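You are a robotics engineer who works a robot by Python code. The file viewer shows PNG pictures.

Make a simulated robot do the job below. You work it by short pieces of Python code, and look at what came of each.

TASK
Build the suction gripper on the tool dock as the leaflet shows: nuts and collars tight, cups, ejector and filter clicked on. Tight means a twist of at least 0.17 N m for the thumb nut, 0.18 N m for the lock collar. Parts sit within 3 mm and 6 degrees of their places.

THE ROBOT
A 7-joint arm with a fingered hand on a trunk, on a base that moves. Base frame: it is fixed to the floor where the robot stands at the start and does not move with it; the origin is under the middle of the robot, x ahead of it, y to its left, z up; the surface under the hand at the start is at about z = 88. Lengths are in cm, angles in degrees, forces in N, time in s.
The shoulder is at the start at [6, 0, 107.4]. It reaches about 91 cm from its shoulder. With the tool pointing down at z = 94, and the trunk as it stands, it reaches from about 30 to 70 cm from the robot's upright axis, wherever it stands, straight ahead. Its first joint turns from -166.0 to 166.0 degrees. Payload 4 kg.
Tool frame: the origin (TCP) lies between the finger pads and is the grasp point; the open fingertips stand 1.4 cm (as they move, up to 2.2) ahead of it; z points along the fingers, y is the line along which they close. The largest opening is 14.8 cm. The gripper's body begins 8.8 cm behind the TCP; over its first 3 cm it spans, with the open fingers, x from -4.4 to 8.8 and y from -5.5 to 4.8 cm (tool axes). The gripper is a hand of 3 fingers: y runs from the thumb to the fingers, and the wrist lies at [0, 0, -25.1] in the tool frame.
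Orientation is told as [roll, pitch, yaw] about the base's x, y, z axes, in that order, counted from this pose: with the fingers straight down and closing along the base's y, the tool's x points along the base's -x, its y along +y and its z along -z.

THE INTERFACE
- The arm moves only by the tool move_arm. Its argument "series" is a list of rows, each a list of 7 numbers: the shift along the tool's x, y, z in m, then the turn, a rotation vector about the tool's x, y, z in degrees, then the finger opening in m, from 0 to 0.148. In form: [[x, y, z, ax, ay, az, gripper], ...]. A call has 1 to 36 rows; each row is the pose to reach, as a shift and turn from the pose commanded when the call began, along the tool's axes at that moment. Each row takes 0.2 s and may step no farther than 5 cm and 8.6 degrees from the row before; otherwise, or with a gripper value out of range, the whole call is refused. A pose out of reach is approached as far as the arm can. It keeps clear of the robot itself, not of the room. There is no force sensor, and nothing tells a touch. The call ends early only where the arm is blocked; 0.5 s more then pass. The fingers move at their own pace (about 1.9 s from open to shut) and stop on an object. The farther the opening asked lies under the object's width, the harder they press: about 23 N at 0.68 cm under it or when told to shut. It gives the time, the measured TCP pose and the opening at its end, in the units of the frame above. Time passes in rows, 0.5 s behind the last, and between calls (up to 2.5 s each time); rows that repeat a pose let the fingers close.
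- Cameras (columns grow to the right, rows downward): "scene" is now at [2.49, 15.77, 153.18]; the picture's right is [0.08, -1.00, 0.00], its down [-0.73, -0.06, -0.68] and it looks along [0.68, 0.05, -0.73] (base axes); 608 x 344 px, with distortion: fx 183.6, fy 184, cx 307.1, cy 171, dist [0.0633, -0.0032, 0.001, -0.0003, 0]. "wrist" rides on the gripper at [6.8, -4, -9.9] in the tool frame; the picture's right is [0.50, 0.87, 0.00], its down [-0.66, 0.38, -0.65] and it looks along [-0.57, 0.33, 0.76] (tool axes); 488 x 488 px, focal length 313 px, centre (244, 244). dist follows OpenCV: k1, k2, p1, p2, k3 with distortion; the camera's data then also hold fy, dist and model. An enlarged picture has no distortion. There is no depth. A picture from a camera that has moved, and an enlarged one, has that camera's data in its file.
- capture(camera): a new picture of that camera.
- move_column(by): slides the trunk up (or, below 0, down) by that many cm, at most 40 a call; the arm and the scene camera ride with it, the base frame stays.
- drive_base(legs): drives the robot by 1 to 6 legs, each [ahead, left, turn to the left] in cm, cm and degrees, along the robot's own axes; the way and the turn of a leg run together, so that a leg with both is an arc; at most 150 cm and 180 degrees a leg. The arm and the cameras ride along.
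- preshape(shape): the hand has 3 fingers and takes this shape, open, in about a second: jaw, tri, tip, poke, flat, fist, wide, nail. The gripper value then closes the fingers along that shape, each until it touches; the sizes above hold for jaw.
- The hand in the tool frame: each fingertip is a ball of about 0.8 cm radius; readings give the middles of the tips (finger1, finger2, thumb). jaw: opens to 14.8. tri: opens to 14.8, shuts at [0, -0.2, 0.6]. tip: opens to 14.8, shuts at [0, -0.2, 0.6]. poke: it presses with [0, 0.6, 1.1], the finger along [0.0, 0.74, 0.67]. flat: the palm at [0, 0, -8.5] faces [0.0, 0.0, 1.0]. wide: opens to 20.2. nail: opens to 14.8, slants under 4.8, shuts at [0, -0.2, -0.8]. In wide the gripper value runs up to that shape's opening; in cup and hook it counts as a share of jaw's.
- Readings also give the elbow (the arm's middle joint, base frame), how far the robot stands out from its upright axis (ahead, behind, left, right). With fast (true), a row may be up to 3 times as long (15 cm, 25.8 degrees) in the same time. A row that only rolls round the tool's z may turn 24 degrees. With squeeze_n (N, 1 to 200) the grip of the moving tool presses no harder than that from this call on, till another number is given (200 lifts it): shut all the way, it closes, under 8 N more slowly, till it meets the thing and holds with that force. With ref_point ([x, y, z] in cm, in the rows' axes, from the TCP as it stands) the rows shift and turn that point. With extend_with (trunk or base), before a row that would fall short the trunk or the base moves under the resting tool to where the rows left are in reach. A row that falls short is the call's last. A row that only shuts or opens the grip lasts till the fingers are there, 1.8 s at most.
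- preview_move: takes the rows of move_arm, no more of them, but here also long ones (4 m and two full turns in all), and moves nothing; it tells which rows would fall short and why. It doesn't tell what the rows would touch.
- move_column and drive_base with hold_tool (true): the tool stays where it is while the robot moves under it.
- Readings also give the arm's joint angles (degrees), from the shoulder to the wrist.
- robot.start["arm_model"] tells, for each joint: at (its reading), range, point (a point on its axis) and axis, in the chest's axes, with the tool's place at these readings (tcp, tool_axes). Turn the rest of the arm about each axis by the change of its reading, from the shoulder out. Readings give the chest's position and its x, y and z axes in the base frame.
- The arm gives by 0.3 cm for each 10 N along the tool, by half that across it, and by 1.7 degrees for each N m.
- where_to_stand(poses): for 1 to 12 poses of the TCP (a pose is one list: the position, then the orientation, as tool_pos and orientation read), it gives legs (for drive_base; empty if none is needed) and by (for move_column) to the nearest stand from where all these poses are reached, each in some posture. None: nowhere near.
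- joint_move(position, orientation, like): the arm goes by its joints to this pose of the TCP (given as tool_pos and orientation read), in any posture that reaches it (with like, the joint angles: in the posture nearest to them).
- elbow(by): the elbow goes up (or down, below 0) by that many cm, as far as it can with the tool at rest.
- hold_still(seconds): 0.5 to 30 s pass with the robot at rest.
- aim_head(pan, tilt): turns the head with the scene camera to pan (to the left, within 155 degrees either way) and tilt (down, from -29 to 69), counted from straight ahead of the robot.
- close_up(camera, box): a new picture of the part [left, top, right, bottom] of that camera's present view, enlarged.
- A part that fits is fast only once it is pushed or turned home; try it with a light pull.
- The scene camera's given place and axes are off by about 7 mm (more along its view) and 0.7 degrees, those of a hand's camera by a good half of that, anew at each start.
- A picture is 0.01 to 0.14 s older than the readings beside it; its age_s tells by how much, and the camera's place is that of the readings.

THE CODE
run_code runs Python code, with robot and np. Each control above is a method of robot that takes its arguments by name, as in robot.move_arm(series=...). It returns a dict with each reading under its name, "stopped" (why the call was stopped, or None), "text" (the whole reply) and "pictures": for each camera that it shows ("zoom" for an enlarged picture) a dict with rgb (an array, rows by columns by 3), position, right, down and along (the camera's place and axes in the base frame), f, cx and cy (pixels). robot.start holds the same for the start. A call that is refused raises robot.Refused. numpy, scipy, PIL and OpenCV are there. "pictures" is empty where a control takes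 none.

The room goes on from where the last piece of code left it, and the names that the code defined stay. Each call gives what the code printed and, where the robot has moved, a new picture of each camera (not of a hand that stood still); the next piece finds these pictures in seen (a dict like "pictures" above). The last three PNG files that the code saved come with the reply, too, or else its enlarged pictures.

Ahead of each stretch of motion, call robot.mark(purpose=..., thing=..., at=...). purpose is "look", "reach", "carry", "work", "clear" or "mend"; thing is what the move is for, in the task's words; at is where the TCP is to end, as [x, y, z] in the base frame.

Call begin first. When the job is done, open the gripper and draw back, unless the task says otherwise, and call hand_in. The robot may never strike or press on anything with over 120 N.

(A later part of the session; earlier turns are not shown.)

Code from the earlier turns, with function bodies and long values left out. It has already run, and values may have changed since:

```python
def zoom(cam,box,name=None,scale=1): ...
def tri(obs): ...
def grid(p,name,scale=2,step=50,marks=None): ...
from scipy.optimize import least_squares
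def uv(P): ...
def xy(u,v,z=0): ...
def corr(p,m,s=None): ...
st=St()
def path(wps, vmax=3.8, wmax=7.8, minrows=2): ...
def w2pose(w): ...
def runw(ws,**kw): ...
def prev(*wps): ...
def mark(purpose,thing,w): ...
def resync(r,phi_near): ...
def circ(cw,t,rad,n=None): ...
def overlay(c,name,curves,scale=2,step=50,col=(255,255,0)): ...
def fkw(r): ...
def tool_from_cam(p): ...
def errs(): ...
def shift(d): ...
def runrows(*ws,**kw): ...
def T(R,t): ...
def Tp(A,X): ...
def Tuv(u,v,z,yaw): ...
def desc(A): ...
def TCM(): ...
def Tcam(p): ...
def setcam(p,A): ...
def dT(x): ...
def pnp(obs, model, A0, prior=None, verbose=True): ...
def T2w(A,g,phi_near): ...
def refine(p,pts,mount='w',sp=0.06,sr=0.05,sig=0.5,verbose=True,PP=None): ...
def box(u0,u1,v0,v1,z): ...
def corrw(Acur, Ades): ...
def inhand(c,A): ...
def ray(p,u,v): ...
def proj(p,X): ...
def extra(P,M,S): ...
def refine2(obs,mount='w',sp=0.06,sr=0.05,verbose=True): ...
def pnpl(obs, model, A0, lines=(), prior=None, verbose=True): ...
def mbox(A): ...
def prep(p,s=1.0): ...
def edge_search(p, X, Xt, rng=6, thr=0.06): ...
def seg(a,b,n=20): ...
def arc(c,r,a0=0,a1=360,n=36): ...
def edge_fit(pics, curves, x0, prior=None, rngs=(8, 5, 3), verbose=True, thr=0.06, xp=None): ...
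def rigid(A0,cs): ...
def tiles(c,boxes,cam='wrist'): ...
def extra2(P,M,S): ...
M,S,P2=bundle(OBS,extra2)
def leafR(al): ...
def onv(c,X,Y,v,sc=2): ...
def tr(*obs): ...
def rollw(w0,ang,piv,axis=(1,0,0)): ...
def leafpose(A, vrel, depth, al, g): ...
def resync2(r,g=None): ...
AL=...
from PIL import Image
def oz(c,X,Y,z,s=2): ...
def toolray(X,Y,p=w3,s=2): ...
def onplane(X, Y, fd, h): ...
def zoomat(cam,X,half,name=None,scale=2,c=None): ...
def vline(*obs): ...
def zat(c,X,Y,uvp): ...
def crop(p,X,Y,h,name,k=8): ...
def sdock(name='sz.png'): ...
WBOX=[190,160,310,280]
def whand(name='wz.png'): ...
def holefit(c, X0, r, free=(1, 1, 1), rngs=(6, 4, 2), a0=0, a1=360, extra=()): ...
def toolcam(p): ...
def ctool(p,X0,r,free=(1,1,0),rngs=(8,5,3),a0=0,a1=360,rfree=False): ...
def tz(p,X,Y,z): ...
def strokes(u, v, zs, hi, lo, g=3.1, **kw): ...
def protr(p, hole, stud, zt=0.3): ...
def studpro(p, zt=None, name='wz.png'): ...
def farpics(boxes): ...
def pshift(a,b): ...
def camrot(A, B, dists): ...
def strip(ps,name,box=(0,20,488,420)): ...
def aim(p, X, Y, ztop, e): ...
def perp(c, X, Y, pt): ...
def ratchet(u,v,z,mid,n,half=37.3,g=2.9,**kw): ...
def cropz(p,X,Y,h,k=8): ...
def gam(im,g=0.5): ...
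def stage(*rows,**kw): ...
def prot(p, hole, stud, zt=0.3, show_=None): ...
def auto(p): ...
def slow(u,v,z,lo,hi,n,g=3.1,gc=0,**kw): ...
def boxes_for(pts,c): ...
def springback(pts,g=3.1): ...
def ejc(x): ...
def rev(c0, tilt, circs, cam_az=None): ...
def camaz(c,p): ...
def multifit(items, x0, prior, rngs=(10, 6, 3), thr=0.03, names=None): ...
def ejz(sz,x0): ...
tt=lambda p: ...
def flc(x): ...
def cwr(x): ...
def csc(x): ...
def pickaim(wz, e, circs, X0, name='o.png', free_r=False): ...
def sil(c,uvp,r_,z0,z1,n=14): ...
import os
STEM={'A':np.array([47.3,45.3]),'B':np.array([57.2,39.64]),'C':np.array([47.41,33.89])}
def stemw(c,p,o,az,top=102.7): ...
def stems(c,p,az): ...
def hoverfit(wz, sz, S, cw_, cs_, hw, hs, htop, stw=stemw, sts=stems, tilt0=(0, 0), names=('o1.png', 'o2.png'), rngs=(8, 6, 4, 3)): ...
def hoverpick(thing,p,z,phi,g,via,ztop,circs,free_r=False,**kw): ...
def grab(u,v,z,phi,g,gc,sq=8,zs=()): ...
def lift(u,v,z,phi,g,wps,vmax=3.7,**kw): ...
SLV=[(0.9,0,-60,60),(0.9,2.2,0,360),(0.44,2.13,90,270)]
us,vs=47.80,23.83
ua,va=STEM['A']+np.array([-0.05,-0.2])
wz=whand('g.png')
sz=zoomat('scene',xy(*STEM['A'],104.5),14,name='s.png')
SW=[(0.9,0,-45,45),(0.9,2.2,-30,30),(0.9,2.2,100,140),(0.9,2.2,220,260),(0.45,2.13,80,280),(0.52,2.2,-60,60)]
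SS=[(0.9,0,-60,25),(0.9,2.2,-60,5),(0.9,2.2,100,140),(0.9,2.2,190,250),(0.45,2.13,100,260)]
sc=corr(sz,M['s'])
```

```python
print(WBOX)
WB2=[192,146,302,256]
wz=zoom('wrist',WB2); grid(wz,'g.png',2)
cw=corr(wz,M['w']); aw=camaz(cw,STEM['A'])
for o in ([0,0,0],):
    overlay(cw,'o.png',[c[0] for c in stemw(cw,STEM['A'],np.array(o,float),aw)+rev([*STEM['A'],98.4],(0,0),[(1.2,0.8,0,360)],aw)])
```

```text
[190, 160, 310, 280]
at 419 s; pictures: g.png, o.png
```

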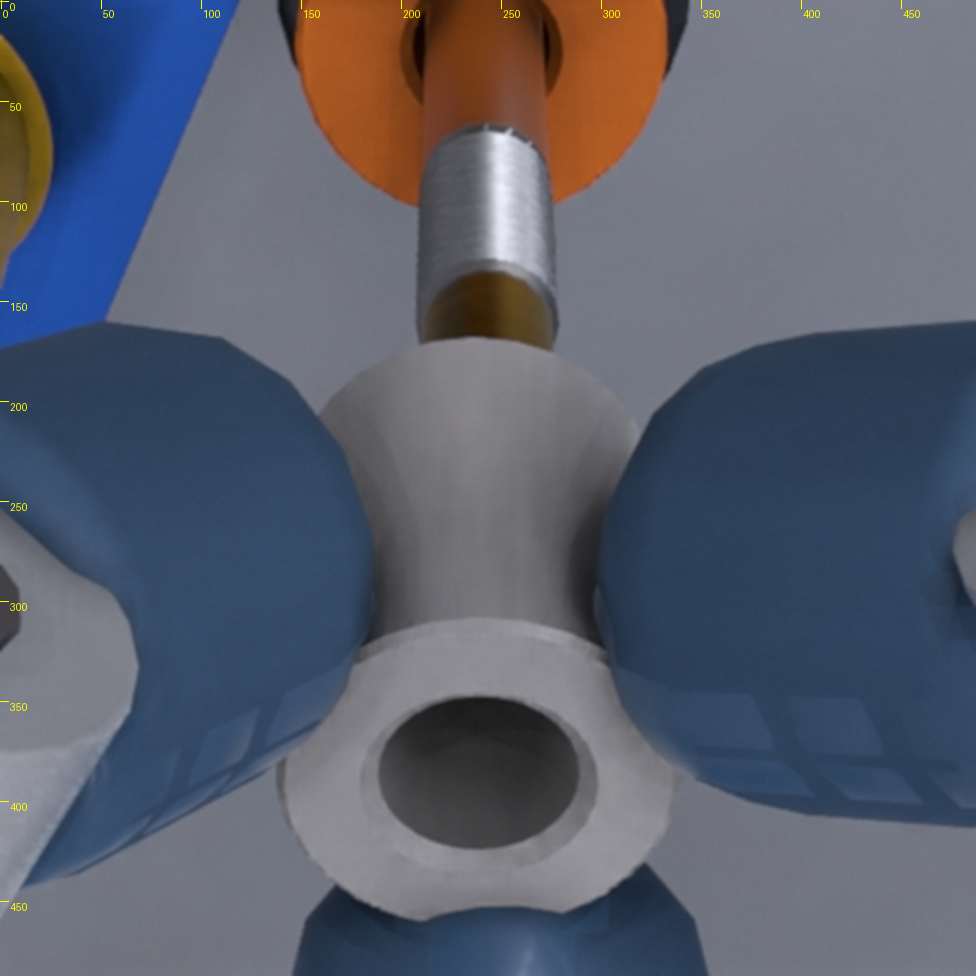

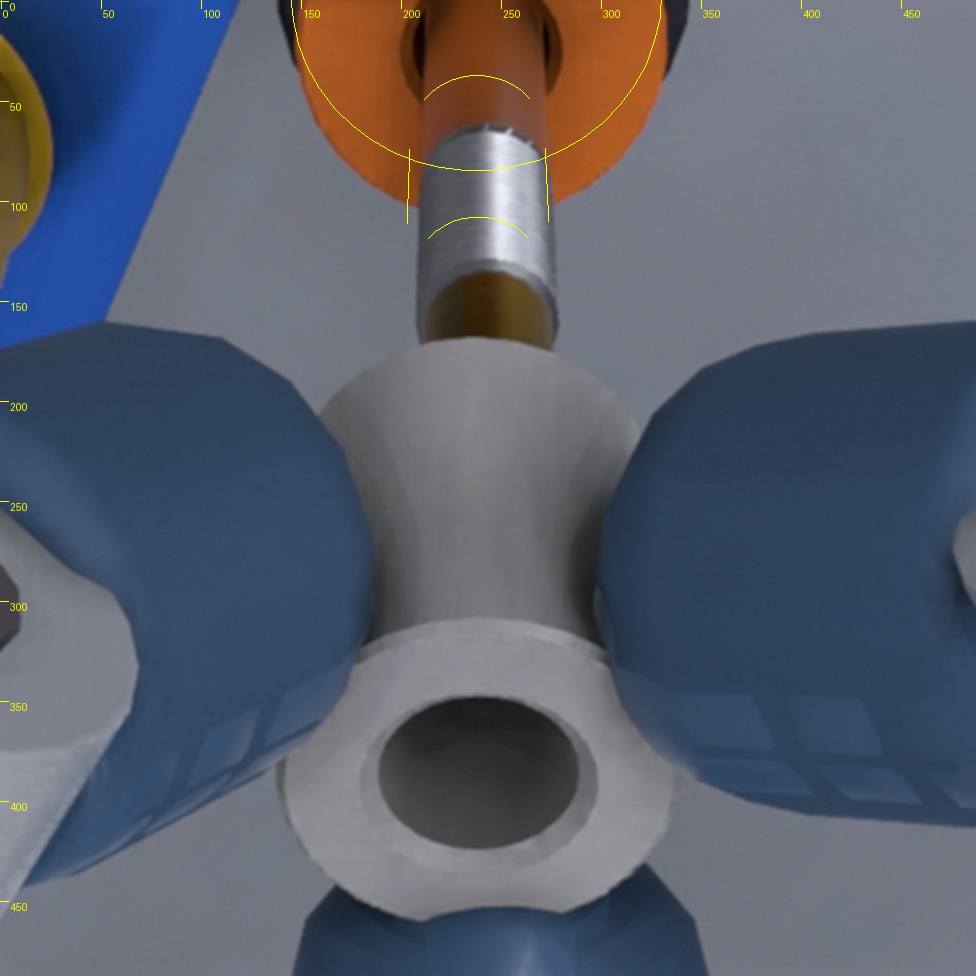

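```python
def hoverfit2(wz,sz,S,cw_,cs_,hw,hs,htop,pw,ref=(0.35,102.8),stw=stemw,sts=stems,tilt0=(0,0),rngs=(8,6,4,3),tp=5):
    # pw: the point of the stem's reference circle (radius, height) that faces the wrist camera
    cw=corr(wz,M['w']); aw=camaz(cw,S); as_=camaz(sz,S); a=np.radians(aw)
    P0=np.array([S[0]+ref[0]*np.cos(a),S[1]+ref[0]*np.sin(a),ref[1]])
    o=least_squares(lambda o:np.r_[np.ravel(proj(cw,xy(*(P0+o))))-(np.array(pw)/2-.5),(o-[0.05,0.1,0.15])/.1],np.zeros(3)).x
    cw2=dict(cw); cw2['position']=cw['position']-xy(*o)
    X,er=tri([(cw2,hw[0]/2-.5,hw[1]/2-.5),(sz,hs[0]/2-.5,hs[1]/2-.5)]); X=uv(X); print('  start',o.round(2),X.round(2),np.round(er,2))
    cwr=lambda x:rev(x[:3]+x[7:10],x[3:5],cw_,aw)+stw(cw,x[5:7],x[7:10],aw)
    csc=lambda x:rev(x[:3],x[3:5],cs_,as_)+sts(sz,x[5:7],as_)
    x0=np.r_[X[:2]-htop*np.radians(tilt0),X[2]-htop,tilt0,S,o]
    x=multifit([(cw,cwr),(sz,csc)],x0,[1,1,1,tp,tp,.1,.1,.15,.15,.15],rngs=rngs,names=['o1.png','o2.png'])
    print('  foot',x[:3].round(2),'lean',x[3:5].round(1),'stem',x[5:7].round(2),'wrist off',x[7:].round(2),'| offset at foot',(x[:2]-x[5:7]).round(3))
    a=Image.open('o1.png').resize((692,692),Image.LANCZOS); b=Image.open('o2.png'); pc=(np.ravel(proj(sz,xy(S[0],S[1],x[2])))+.5)*2
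    l=int(np.clip(pc[0]-346,0,b.size[0]-692)); b=b.crop((l,0,l+692,692))
    Image.fromarray(np.hstack([np.asarray(a),np.asarray(b)])).save('fit.png'); os.remove('o1.png'); os.remove('o2.png')
    return x
x=hoverfit2(wz,sc,STEM['A'],SW,SS,(478,775),(522,257),2.2,(488,271),rngs=(14,8,5,3))
```

```text
start [-0.13  0.16  0.22] [ 47.35  45.33 106.67] [0.01 0.01]
  fit n 223 inliers 173
  foot [ 47.38  45.22 104.54] lean [-1.7  3. ] stem [47.28 45.27] wrist off [-0.15  0.26  0.11] | offset at foot [ 0.104 -0.05 ]
at 419 s; pictures: fit.png
```

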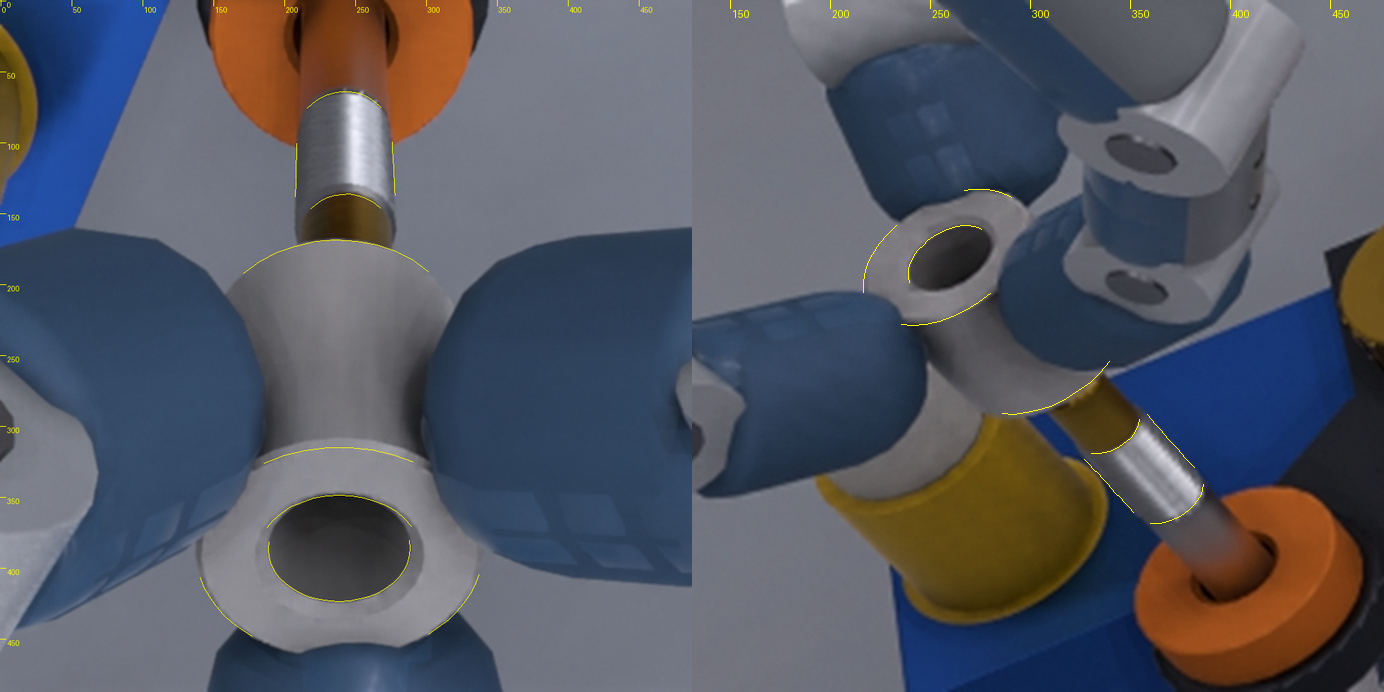

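```python
ua,va=st.w[0]-0.05,st.w[1]+0.0
mark('carry','sleeve',(ua,va,103.2))
r=runrows(*[(ua,va,z,85,1.35) for z in (106.6,106.2,105.7,105.1,104.4,103.8,103.4)])
e=errs(); wz=whand('g.png'); sdock('s.png')
```

```text
t 421.2 tcp [ 47.2   45.32 103.32] cmd [ 47.2  45.1 103.4] err [-0.    0.22 -0.08] [0.15 0.17 0.05] open 1.57 tips [[0.92, 0.53, 0.29], [-1.06, 0.7, 0.43], [0.05, -1.24, 0.4]] 
  q [-19.8, 23.9, 21.8, 89.0, -9.0, 69.0, -132.0] elbow [ 24.  24. 136.] chest [  2.71  17.2  107.19] stopped None
   tool [-0.    0.22 -0.08  0.12  0.19  0.05]
   cam [ 0.04 -0.02  0.02  0.19  0.24  0.07]
   fk [ 0.05  0.17 -0.15  0.11  0.26  0.08]
at 422 s; pictures: scene, wrist, g.png, s.png
```

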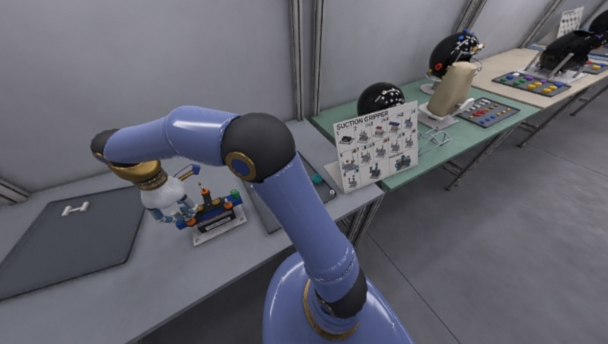

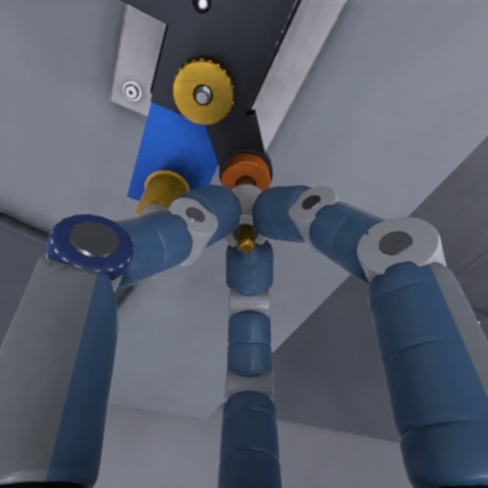

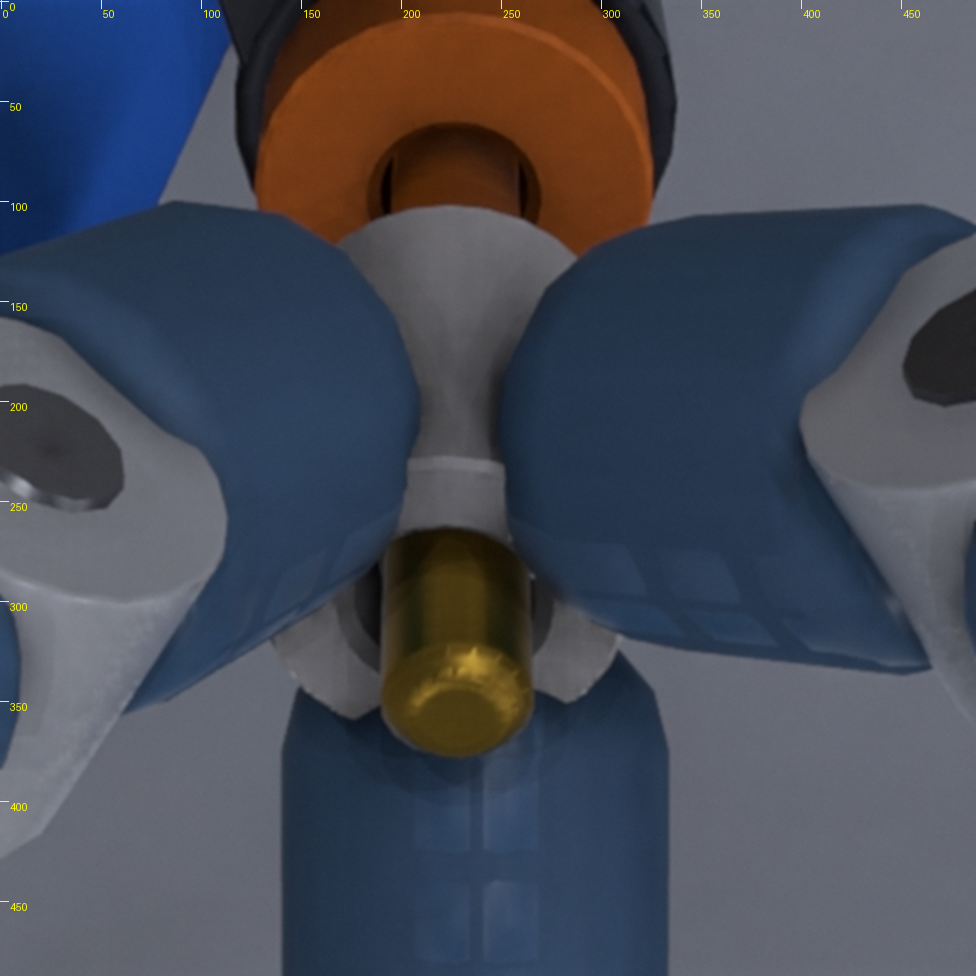

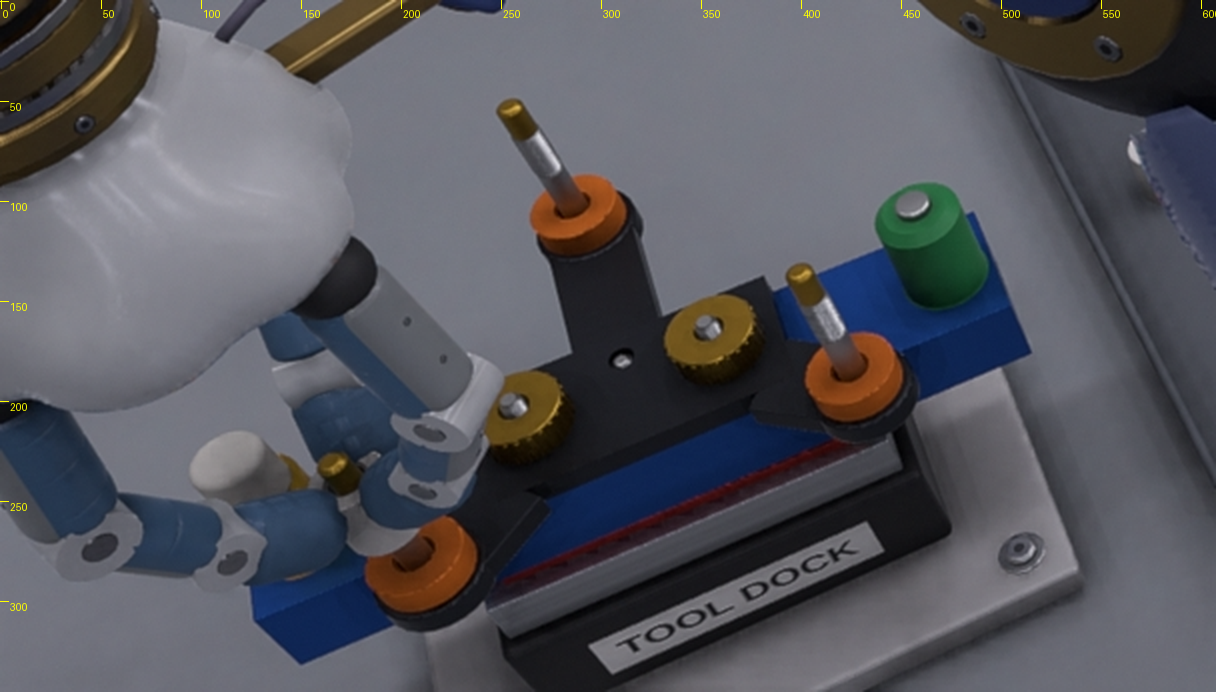

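```python
mark('clear','sleeve',(ua,va,106.3))
r=runrows((ua,va,103.0,85,1.35),(ua,va,103.0,85,2.8),quiet=True)
whand('g.png')
P=(58.2,23.24)
wz,e=hoverpick('sleeve',P,93.6,78,2.8,[(ua,va,105.2,85,2.8),(48.3,43.2,107.0,84.5,2.8),(53,33,106.8,82,2.8),(57.0,25.2,102.5,79,2.8),(58.05,23.35,97.5,78,2.8)],90.9,SLV)
sdock('s.png')
print(pickaim(wz,e,SLV,P))
```

```text
t 426.5 tcp [58.35 23.37 93.47] cmd [58.1  23.19 93.6 ] err [ 0.25  0.18 -0.13] [0.17 0.15 0.05] open 2.83 tips [[1.88, 1.12, 0.68], [-1.88, 1.17, 0.56], [0.05, -2.19, 0.58]] 
  q [1.3, 33.0, 11.6, 91.5, -7.5, 56.3, -155.4] elbow [ 30.  17. 134.] chest [  2.66  17.07 107.24] stopped None
   tool [ 0.25  0.18 -0.13  0.14  0.17  0.05]
   cam [0.14 0.12 0.06 0.17 0.14 0.05]
   fk [ 0.2  -0.04 -0.08  0.04  0.05 -0.01]
  fit n 81 inliers 62
  part [58.24  23.337  0.998  1.   ]
  in tool [-0.02  0.    2.65] move [0.05 0.02]
(np.float64(58.145976697365406), np.float64(23.206946975464515))
at 427 s; pictures: scene, wrist, wf.png, s.png, o.png
```

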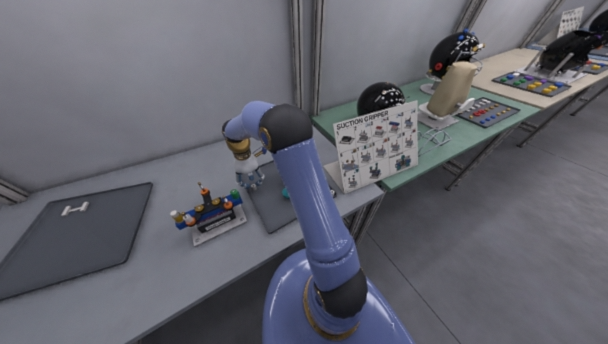

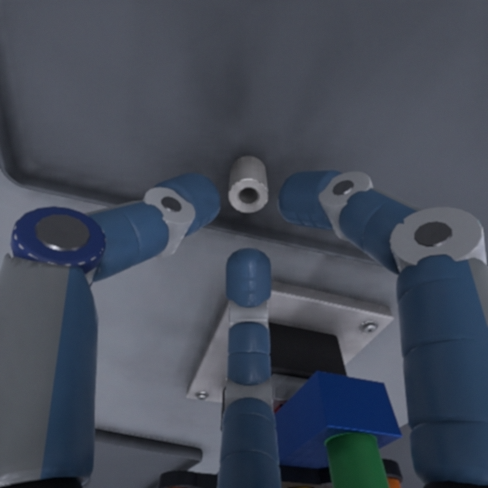

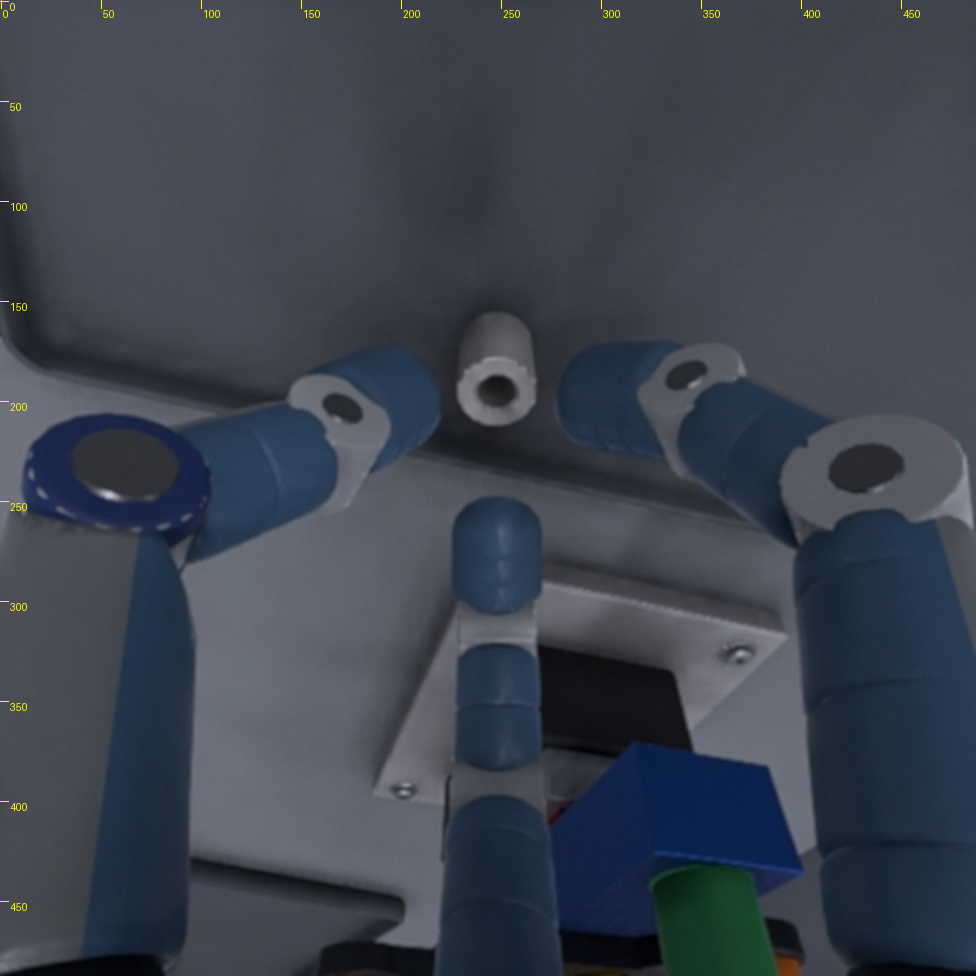

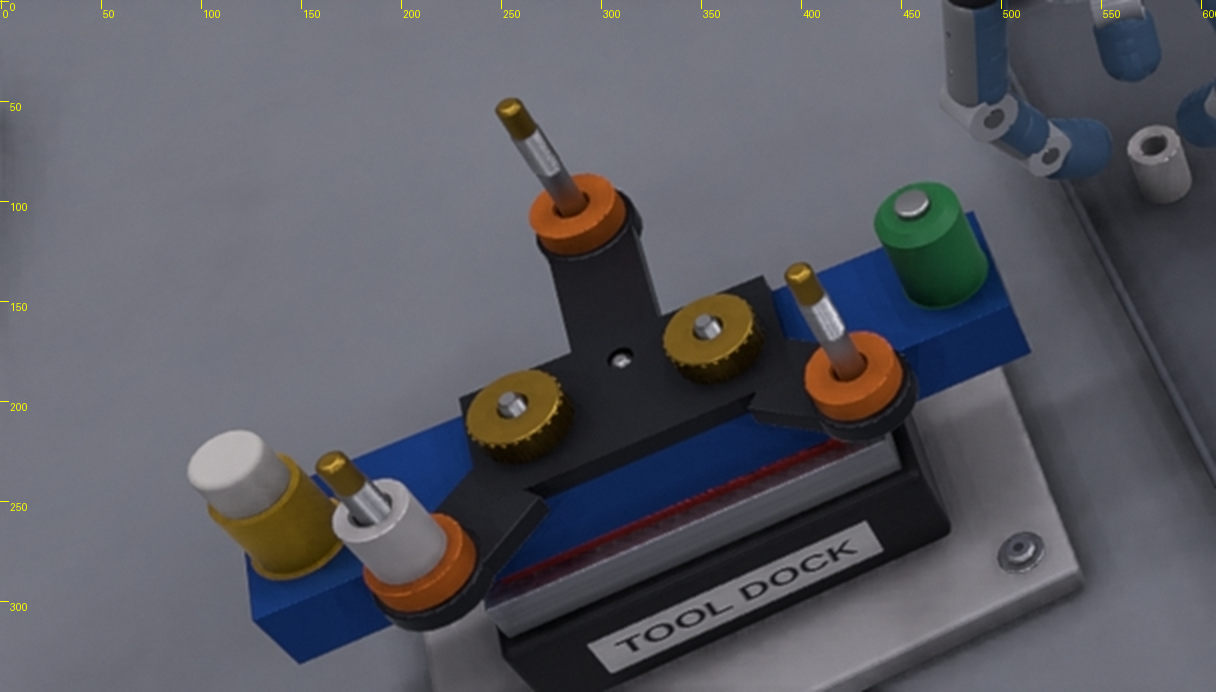

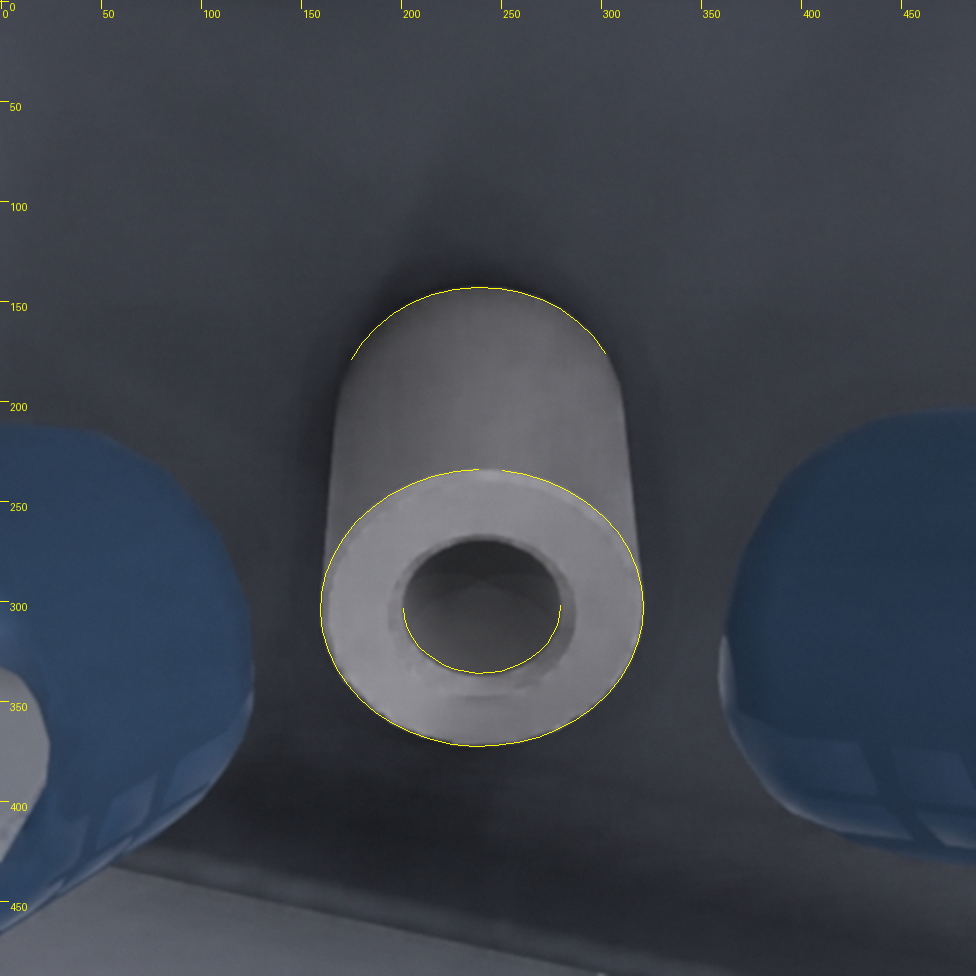

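```python
us,vs=58.22,23.21
mark('reach','sleeve',(us,vs,90.9))
wz=grab(us,vs,90.9,78,2.65,1.45,8)
ub,vb=STEM['B']+np.array([-0.02,-0.2])
mark('carry','sleeve',(ub,vb,106.9))
r=lift(us,vs,90.9,78,1.45,[(58.1,24.0,100,80,1.45),(57.7,28.5,106.4,83,1.45),(57.3,36,107.7,85,1.45),(ub,vb,106.85,85,1.45)])
e=errs(); wz=zoom('wrist',WB2); grid(wz,'w.png',2); sz=zoomat('scene',xy(*STEM['B'],104.5),14,name='s.png')
```

```text
t 427.6 tcp [58.27 23.28 90.76] cmd [58.22 23.21 90.9 ] err [ 0.05  0.07 -0.14] [0.17 0.15 0.05] open 2.79 tips [[1.75, 1.06, 0.65], [-1.88, 1.17, 0.56], [0.05, -2.19, 0.58]] 
  q [1.1, 35.4, 11.5, 92.8, -8.2, 52.7, -154.8] elbow [ 31.  17. 133.] chest [  2.67  17.07 107.24] stopped None
t 428.7 tcp [58.28 23.28 90.8 ] cmd [58.22 23.21 90.9 ] err [ 0.06  0.07 -0.1 ] [0.13 0.06 0.05] open 1.69 tips [[1.36, 0.7, 0.5], [-1.29, 0.73, 0.45], [0.0, -1.41, 0.44]] 
  q [1.1, 35.3, 11.5, 92.9, -8.2, 52.6, -154.8] elbow [ 31.  17. 133.] chest [  2.66  17.07 107.24] stopped None
t 431.6 tcp [ 57.16  39.69 106.87] cmd [ 57.18  39.44 106.85] err [-0.02  0.25  0.02] [-0.19  0.05 -0.05] open 1.77 tips [[1.36, 0.7, 0.5], [-1.24, 0.9, 0.48], [0.0, -1.41, 0.44]] 
  q [-15.3, 33.2, 16.5, 67.4, -9.2, 80.7, -144.2] elbow [ 29.  24. 133.] chest [  2.66  17.06 107.27] stopped None
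   tool [-0.02  0.25  0.02 -0.2   0.02 -0.05]
   cam [-0.03  0.33 -0.08 -0.07  0.09 -0.  ]
   fk [ 0.07  0.22 -0.11 -0.16  0.02 -0.14]
at 432 s; pictures: scene, wrist, g.png, w.png, s.png
```

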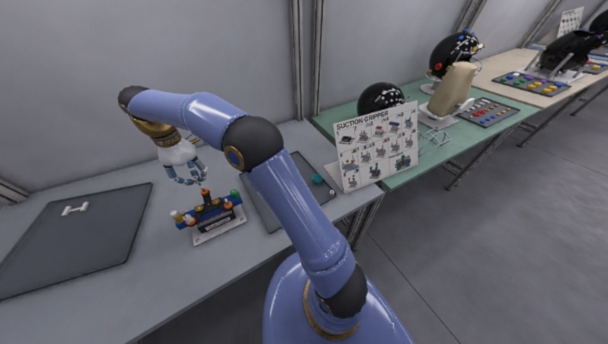

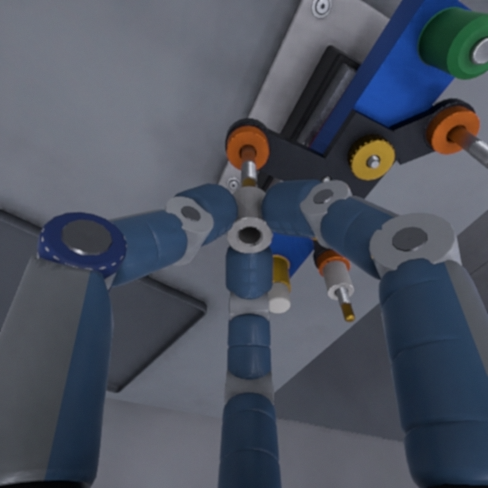

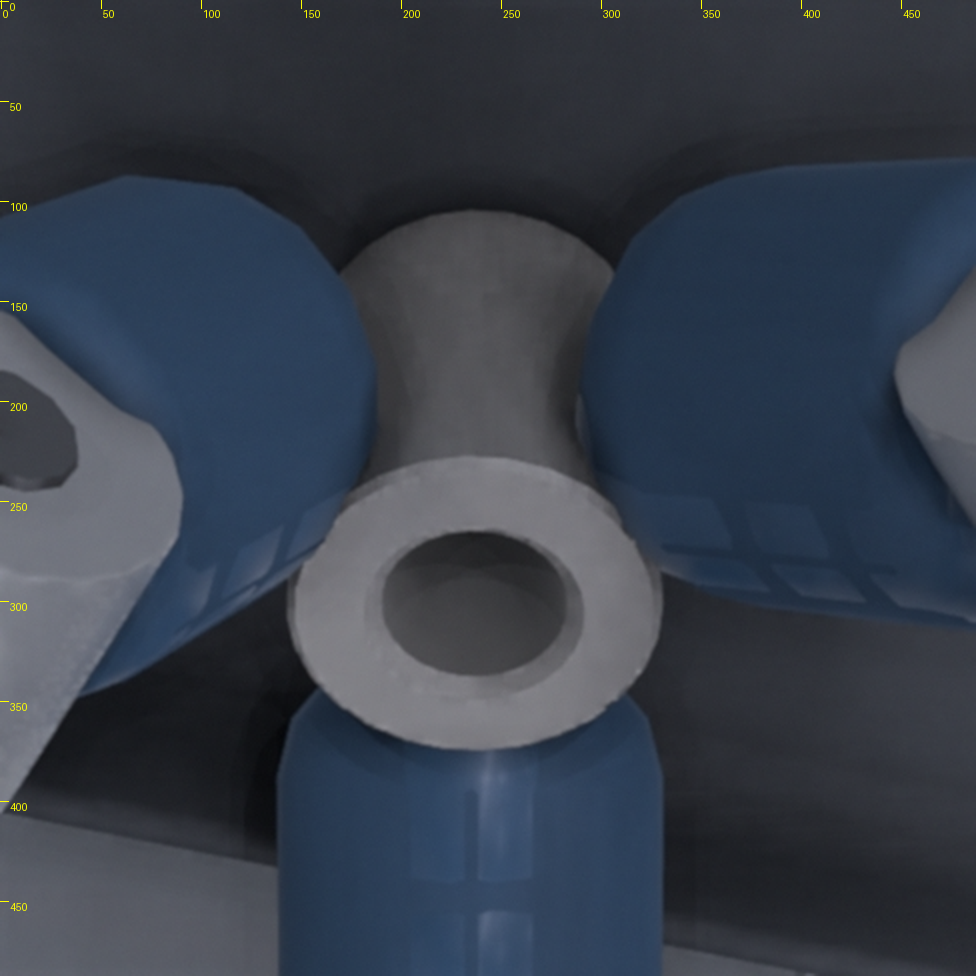

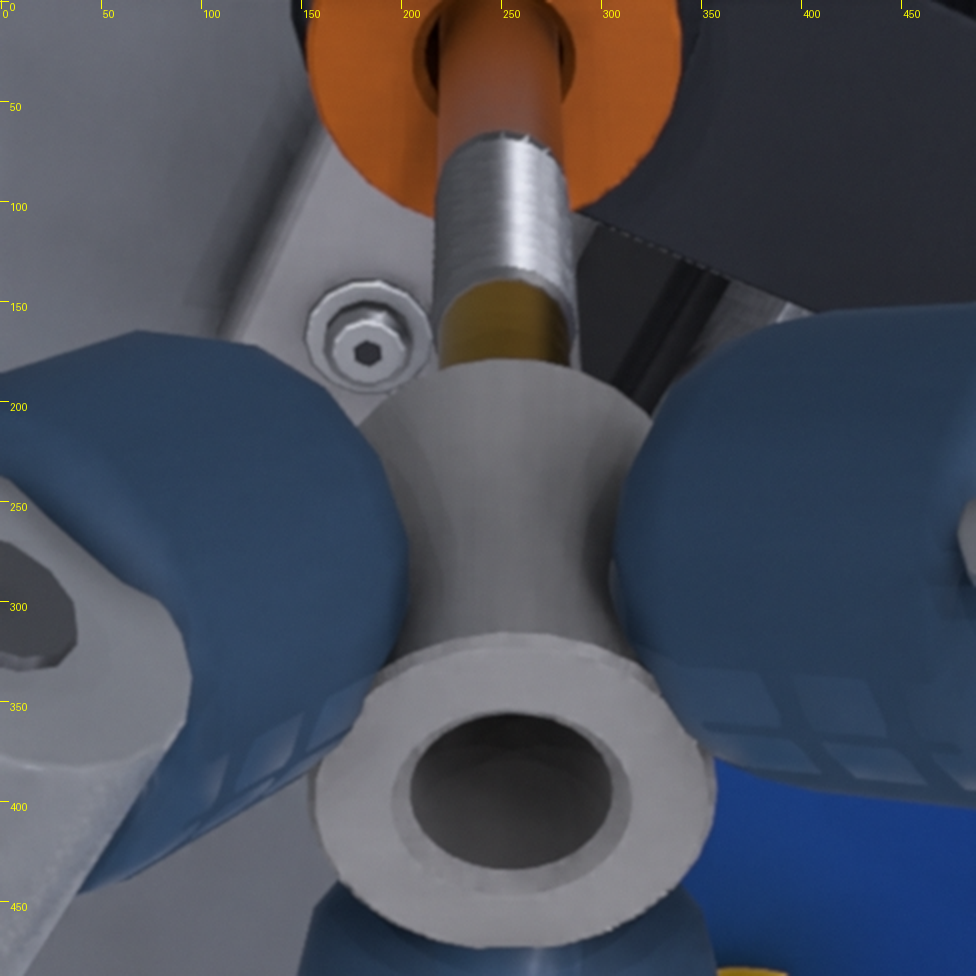

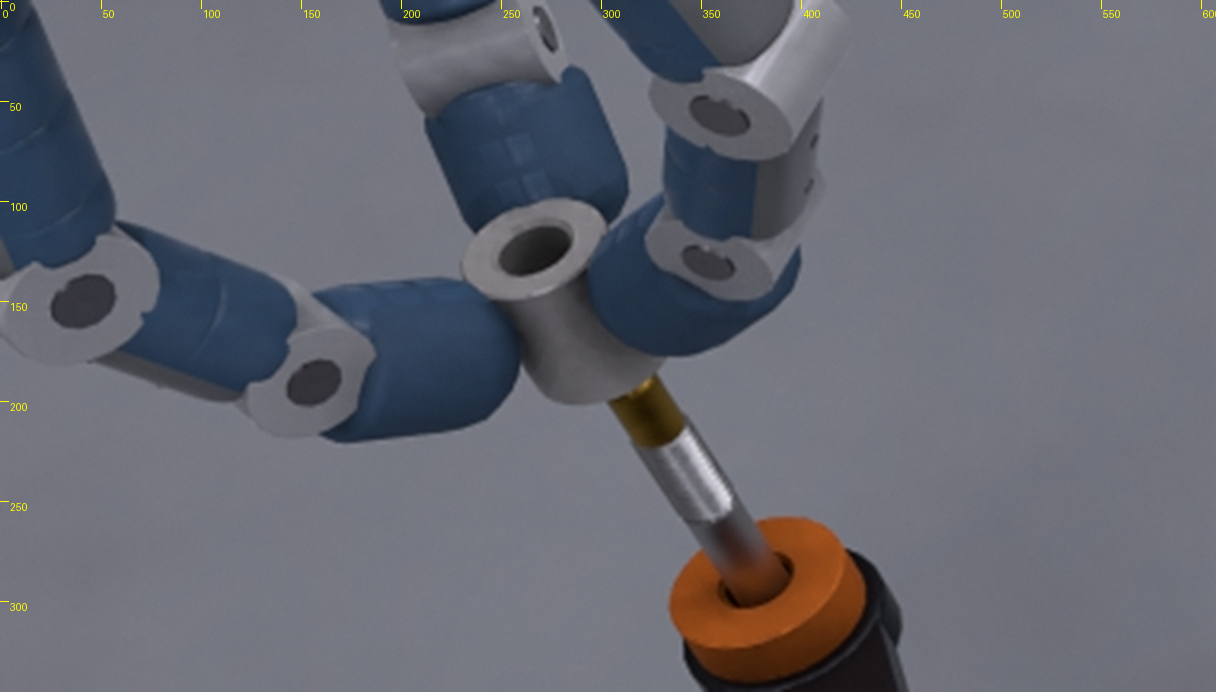

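```python
SW=[(0.9,0,-45,45),(0.9,2.15,-30,30),(0.9,2.2,100,260),(0.45,2.13,80,280),(0.52,2.2,-60,60)]
SS=[(0.9,0,-70,25),(0.9,2.2,-60,10),(0.9,2.2,100,250),(0.45,2.13,100,260)]
sc=corr(sz,M['s'])
x=hoverfit2(wz,sc,STEM['B'],SW,SS,(511,792),(535,249),2.2,(505,280),rngs=(14,8,5,3))
```

```text
start [-0.09  0.14  0.2 ] [ 57.22  39.67 106.72] [0.04 0.04]
  fit n 236 inliers 183
  foot [ 57.31  39.68 104.49] lean [-0.5  1.5] stem [57.32 39.66] wrist off [-0.24  0.17  0.11] | offset at foot [-0.013  0.025]
at 432 s; pictures: fit.png
```

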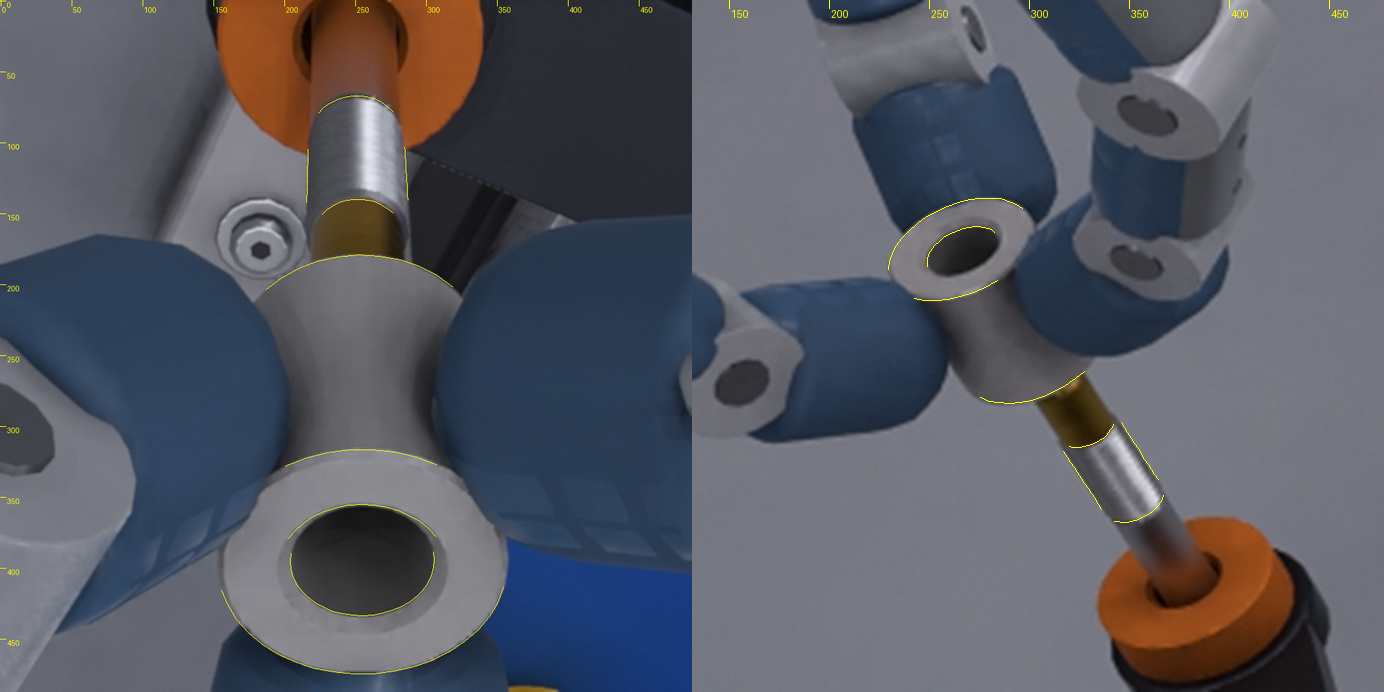

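```python
z1=zoomat('scene',xy(40,-2,89.5),24,name='a.png')
ub,vb=st.w[0]+0.02,st.w[1]-0.02
mark('carry','sleeve',(ub,vb,103.0))
r=runrows(*[(ub,vb,z,85,1.45) for z in (106.55,106.15,105.6,104.9,104.1,103.4,103.0)])
wz=whand('g.png')
```

```text
t 433.4 tcp [ 57.26  39.62 102.92] cmd [ 57.2   39.42 103.  ] err [ 0.06  0.2  -0.08] [-0.07  0.12 -0.05] open 1.67 tips [[1.11, 0.72, 0.4], [-1.19, 0.69, 0.51], [-0.01, -1.18, 0.38]] 
  q [-14.7, 34.0, 16.5, 72.9, -9.6, 74.5, -143.9] elbow [ 29.  24. 133.] chest [  2.66  17.07 107.27] stopped None
at 433 s; pictures: scene, wrist, a.png, g.png
```

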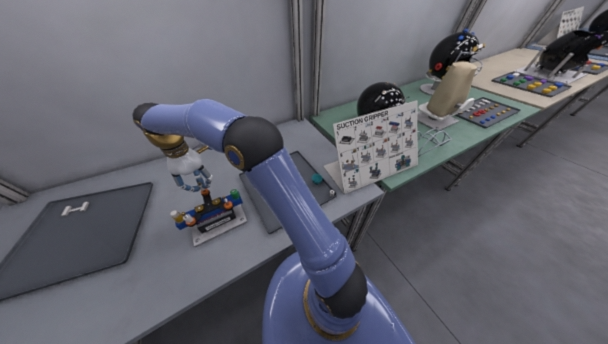

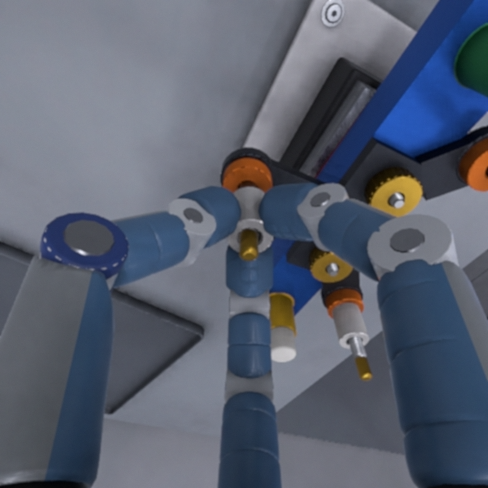

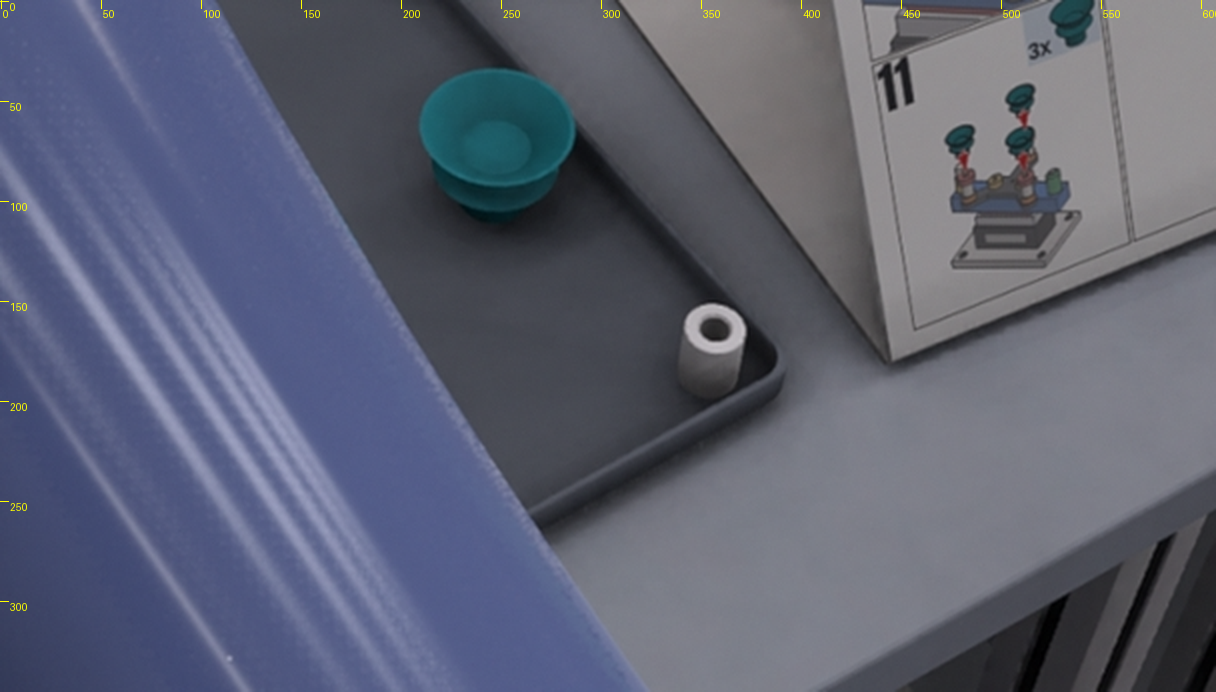

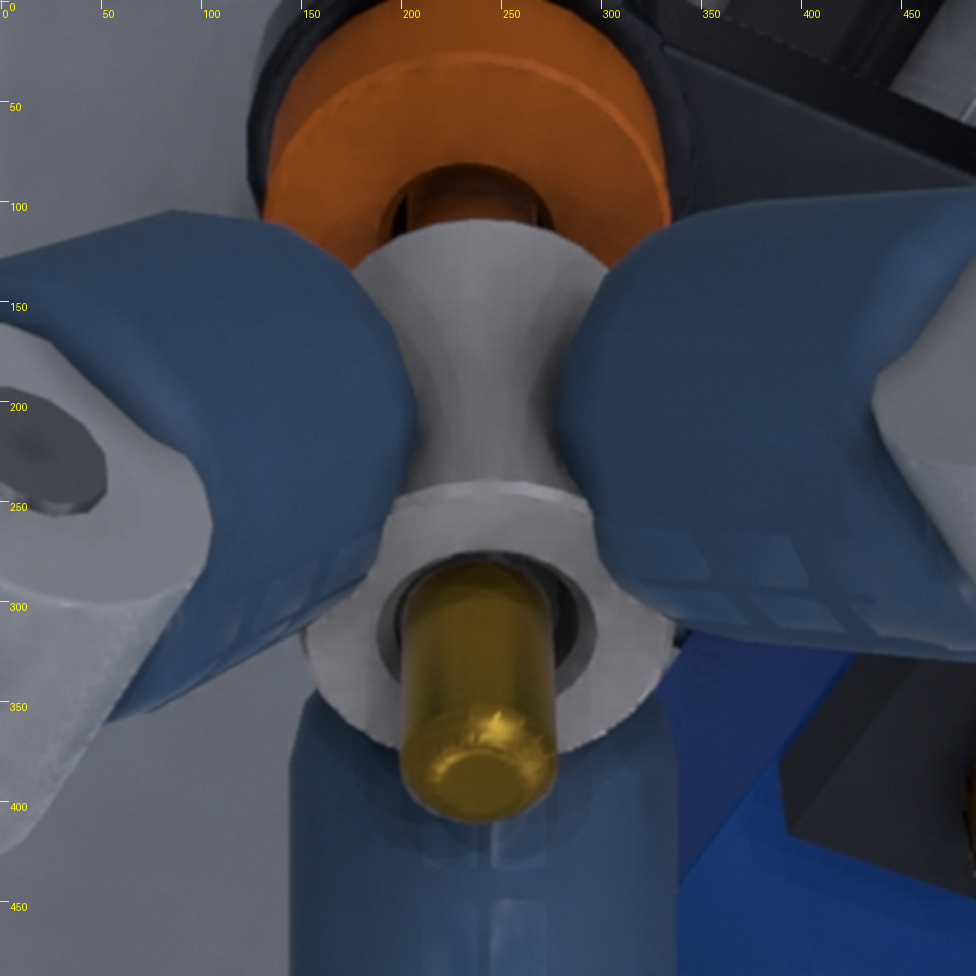

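```python
c1=corr(z1,M['s'])
X0=oz(c1,715,328,90.9); print(X0,'leaflet corner',oz(c1,890,361,88.4),'tray corner',oz(c1,784,368,89.4),'cup',oz(c1,498,127,92.06))
az=camaz(c1,X0)
cur=lambda x:rev([x[0],x[1],88.7],(0,0),[(0.9,0,-70,70),(0.9,2.2,0,360),(0.44,2.15,90,270)],az)+sil(c1,x[:2],0.9,88.9,90.7,8)
x=multifit([(c1,cur)],[X0[0],X0[1]],[1,1],rngs=(10,5,3)); print(x.round(2)); S3=x
print(AL)
ws=path([(ub,vb,105.3,85,2.8),(56,37,107.2,78,2.8),(47,15,106,10,2.8),(39.6,-1.8,101,-52,2.7),(S3[0],S3[1]+.1,96.5,-60,2.7),(S3[0],S3[1],93.6,-60,2.7)],3.9,8.2); print(len(ws))
```

```text
[38.54 -4.33 90.9 ] leaflet corner [36.29 -9.49 88.4 ] tray corner [37.16 -6.03 89.4 ] cup [47.48 -2.4  92.06]
  fit n 98 inliers 93
[38.51 -4.33]
[[  0.966493     0.2566929   -0.00018128  37.13283271]
 [ -0.25668998   0.96648493   0.00413961 -38.31632983]
 [  0.00123781  -0.00395437   0.99999142  88.27958154]
 [  0.           0.           0.           1.        ]]
21
at 433 s; pictures: none, as the robot has not moved
```

```python
mark('clear','sleeve',(ub,vb,106.3))
r=runrows((ub,vb,102.8,85,2.8),quiet=True)
P=(S3[0],S3[1]+0.05)
wz,e=hoverpick('sleeve',P,93.6,-60,2.7,[(ub,vb,105.3,85,2.8),(56,37,107.2,78,2.8),(47,15,106,10,2.8),(39.6,-1.8,101,-52,2.7),(S3[0]-.1,S3[1]+.1,96.5,-60,2.7)],90.9,SLV,wmax=8.2)
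sdock('s.png')
print(pickaim(wz,e,SLV,P))
```

```text
t 438.8 tcp [38.35 -4.24 93.45] cmd [38.41 -4.33 93.6 ] err [-0.06  0.08 -0.15] [ 0.07 -0.19  0.05] open 2.75 tips [[1.88, 1.1, 0.57], [-1.9, 1.14, 0.57], [0.03, -2.21, 0.6]] 
  q [20.4, 14.1, -17.0, 122.3, 6.2, 44.4, -71.5] elbow [ 19.  12. 139.] chest [  2.66  17.06 107.27] stopped None
   tool [-0.06  0.08 -0.15  0.1  -0.17  0.05]
   cam [-0.02  0.18 -0.13  0.21 -0.1   0.18]
   fk [ 0.01  0.1  -0.18  0.22 -0.11  0.08]
  fit n 81 inliers 71
  part [38.591 -4.316  0.997  1.   ]
  in tool [-0.25  0.08  2.55] move [ 0.15 -0.2 ]
(np.float64(38.5633700312376), np.float64(-4.525288518086075))
at 439 s; pictures: scene, wrist, wf.png, s.png, o.png
```

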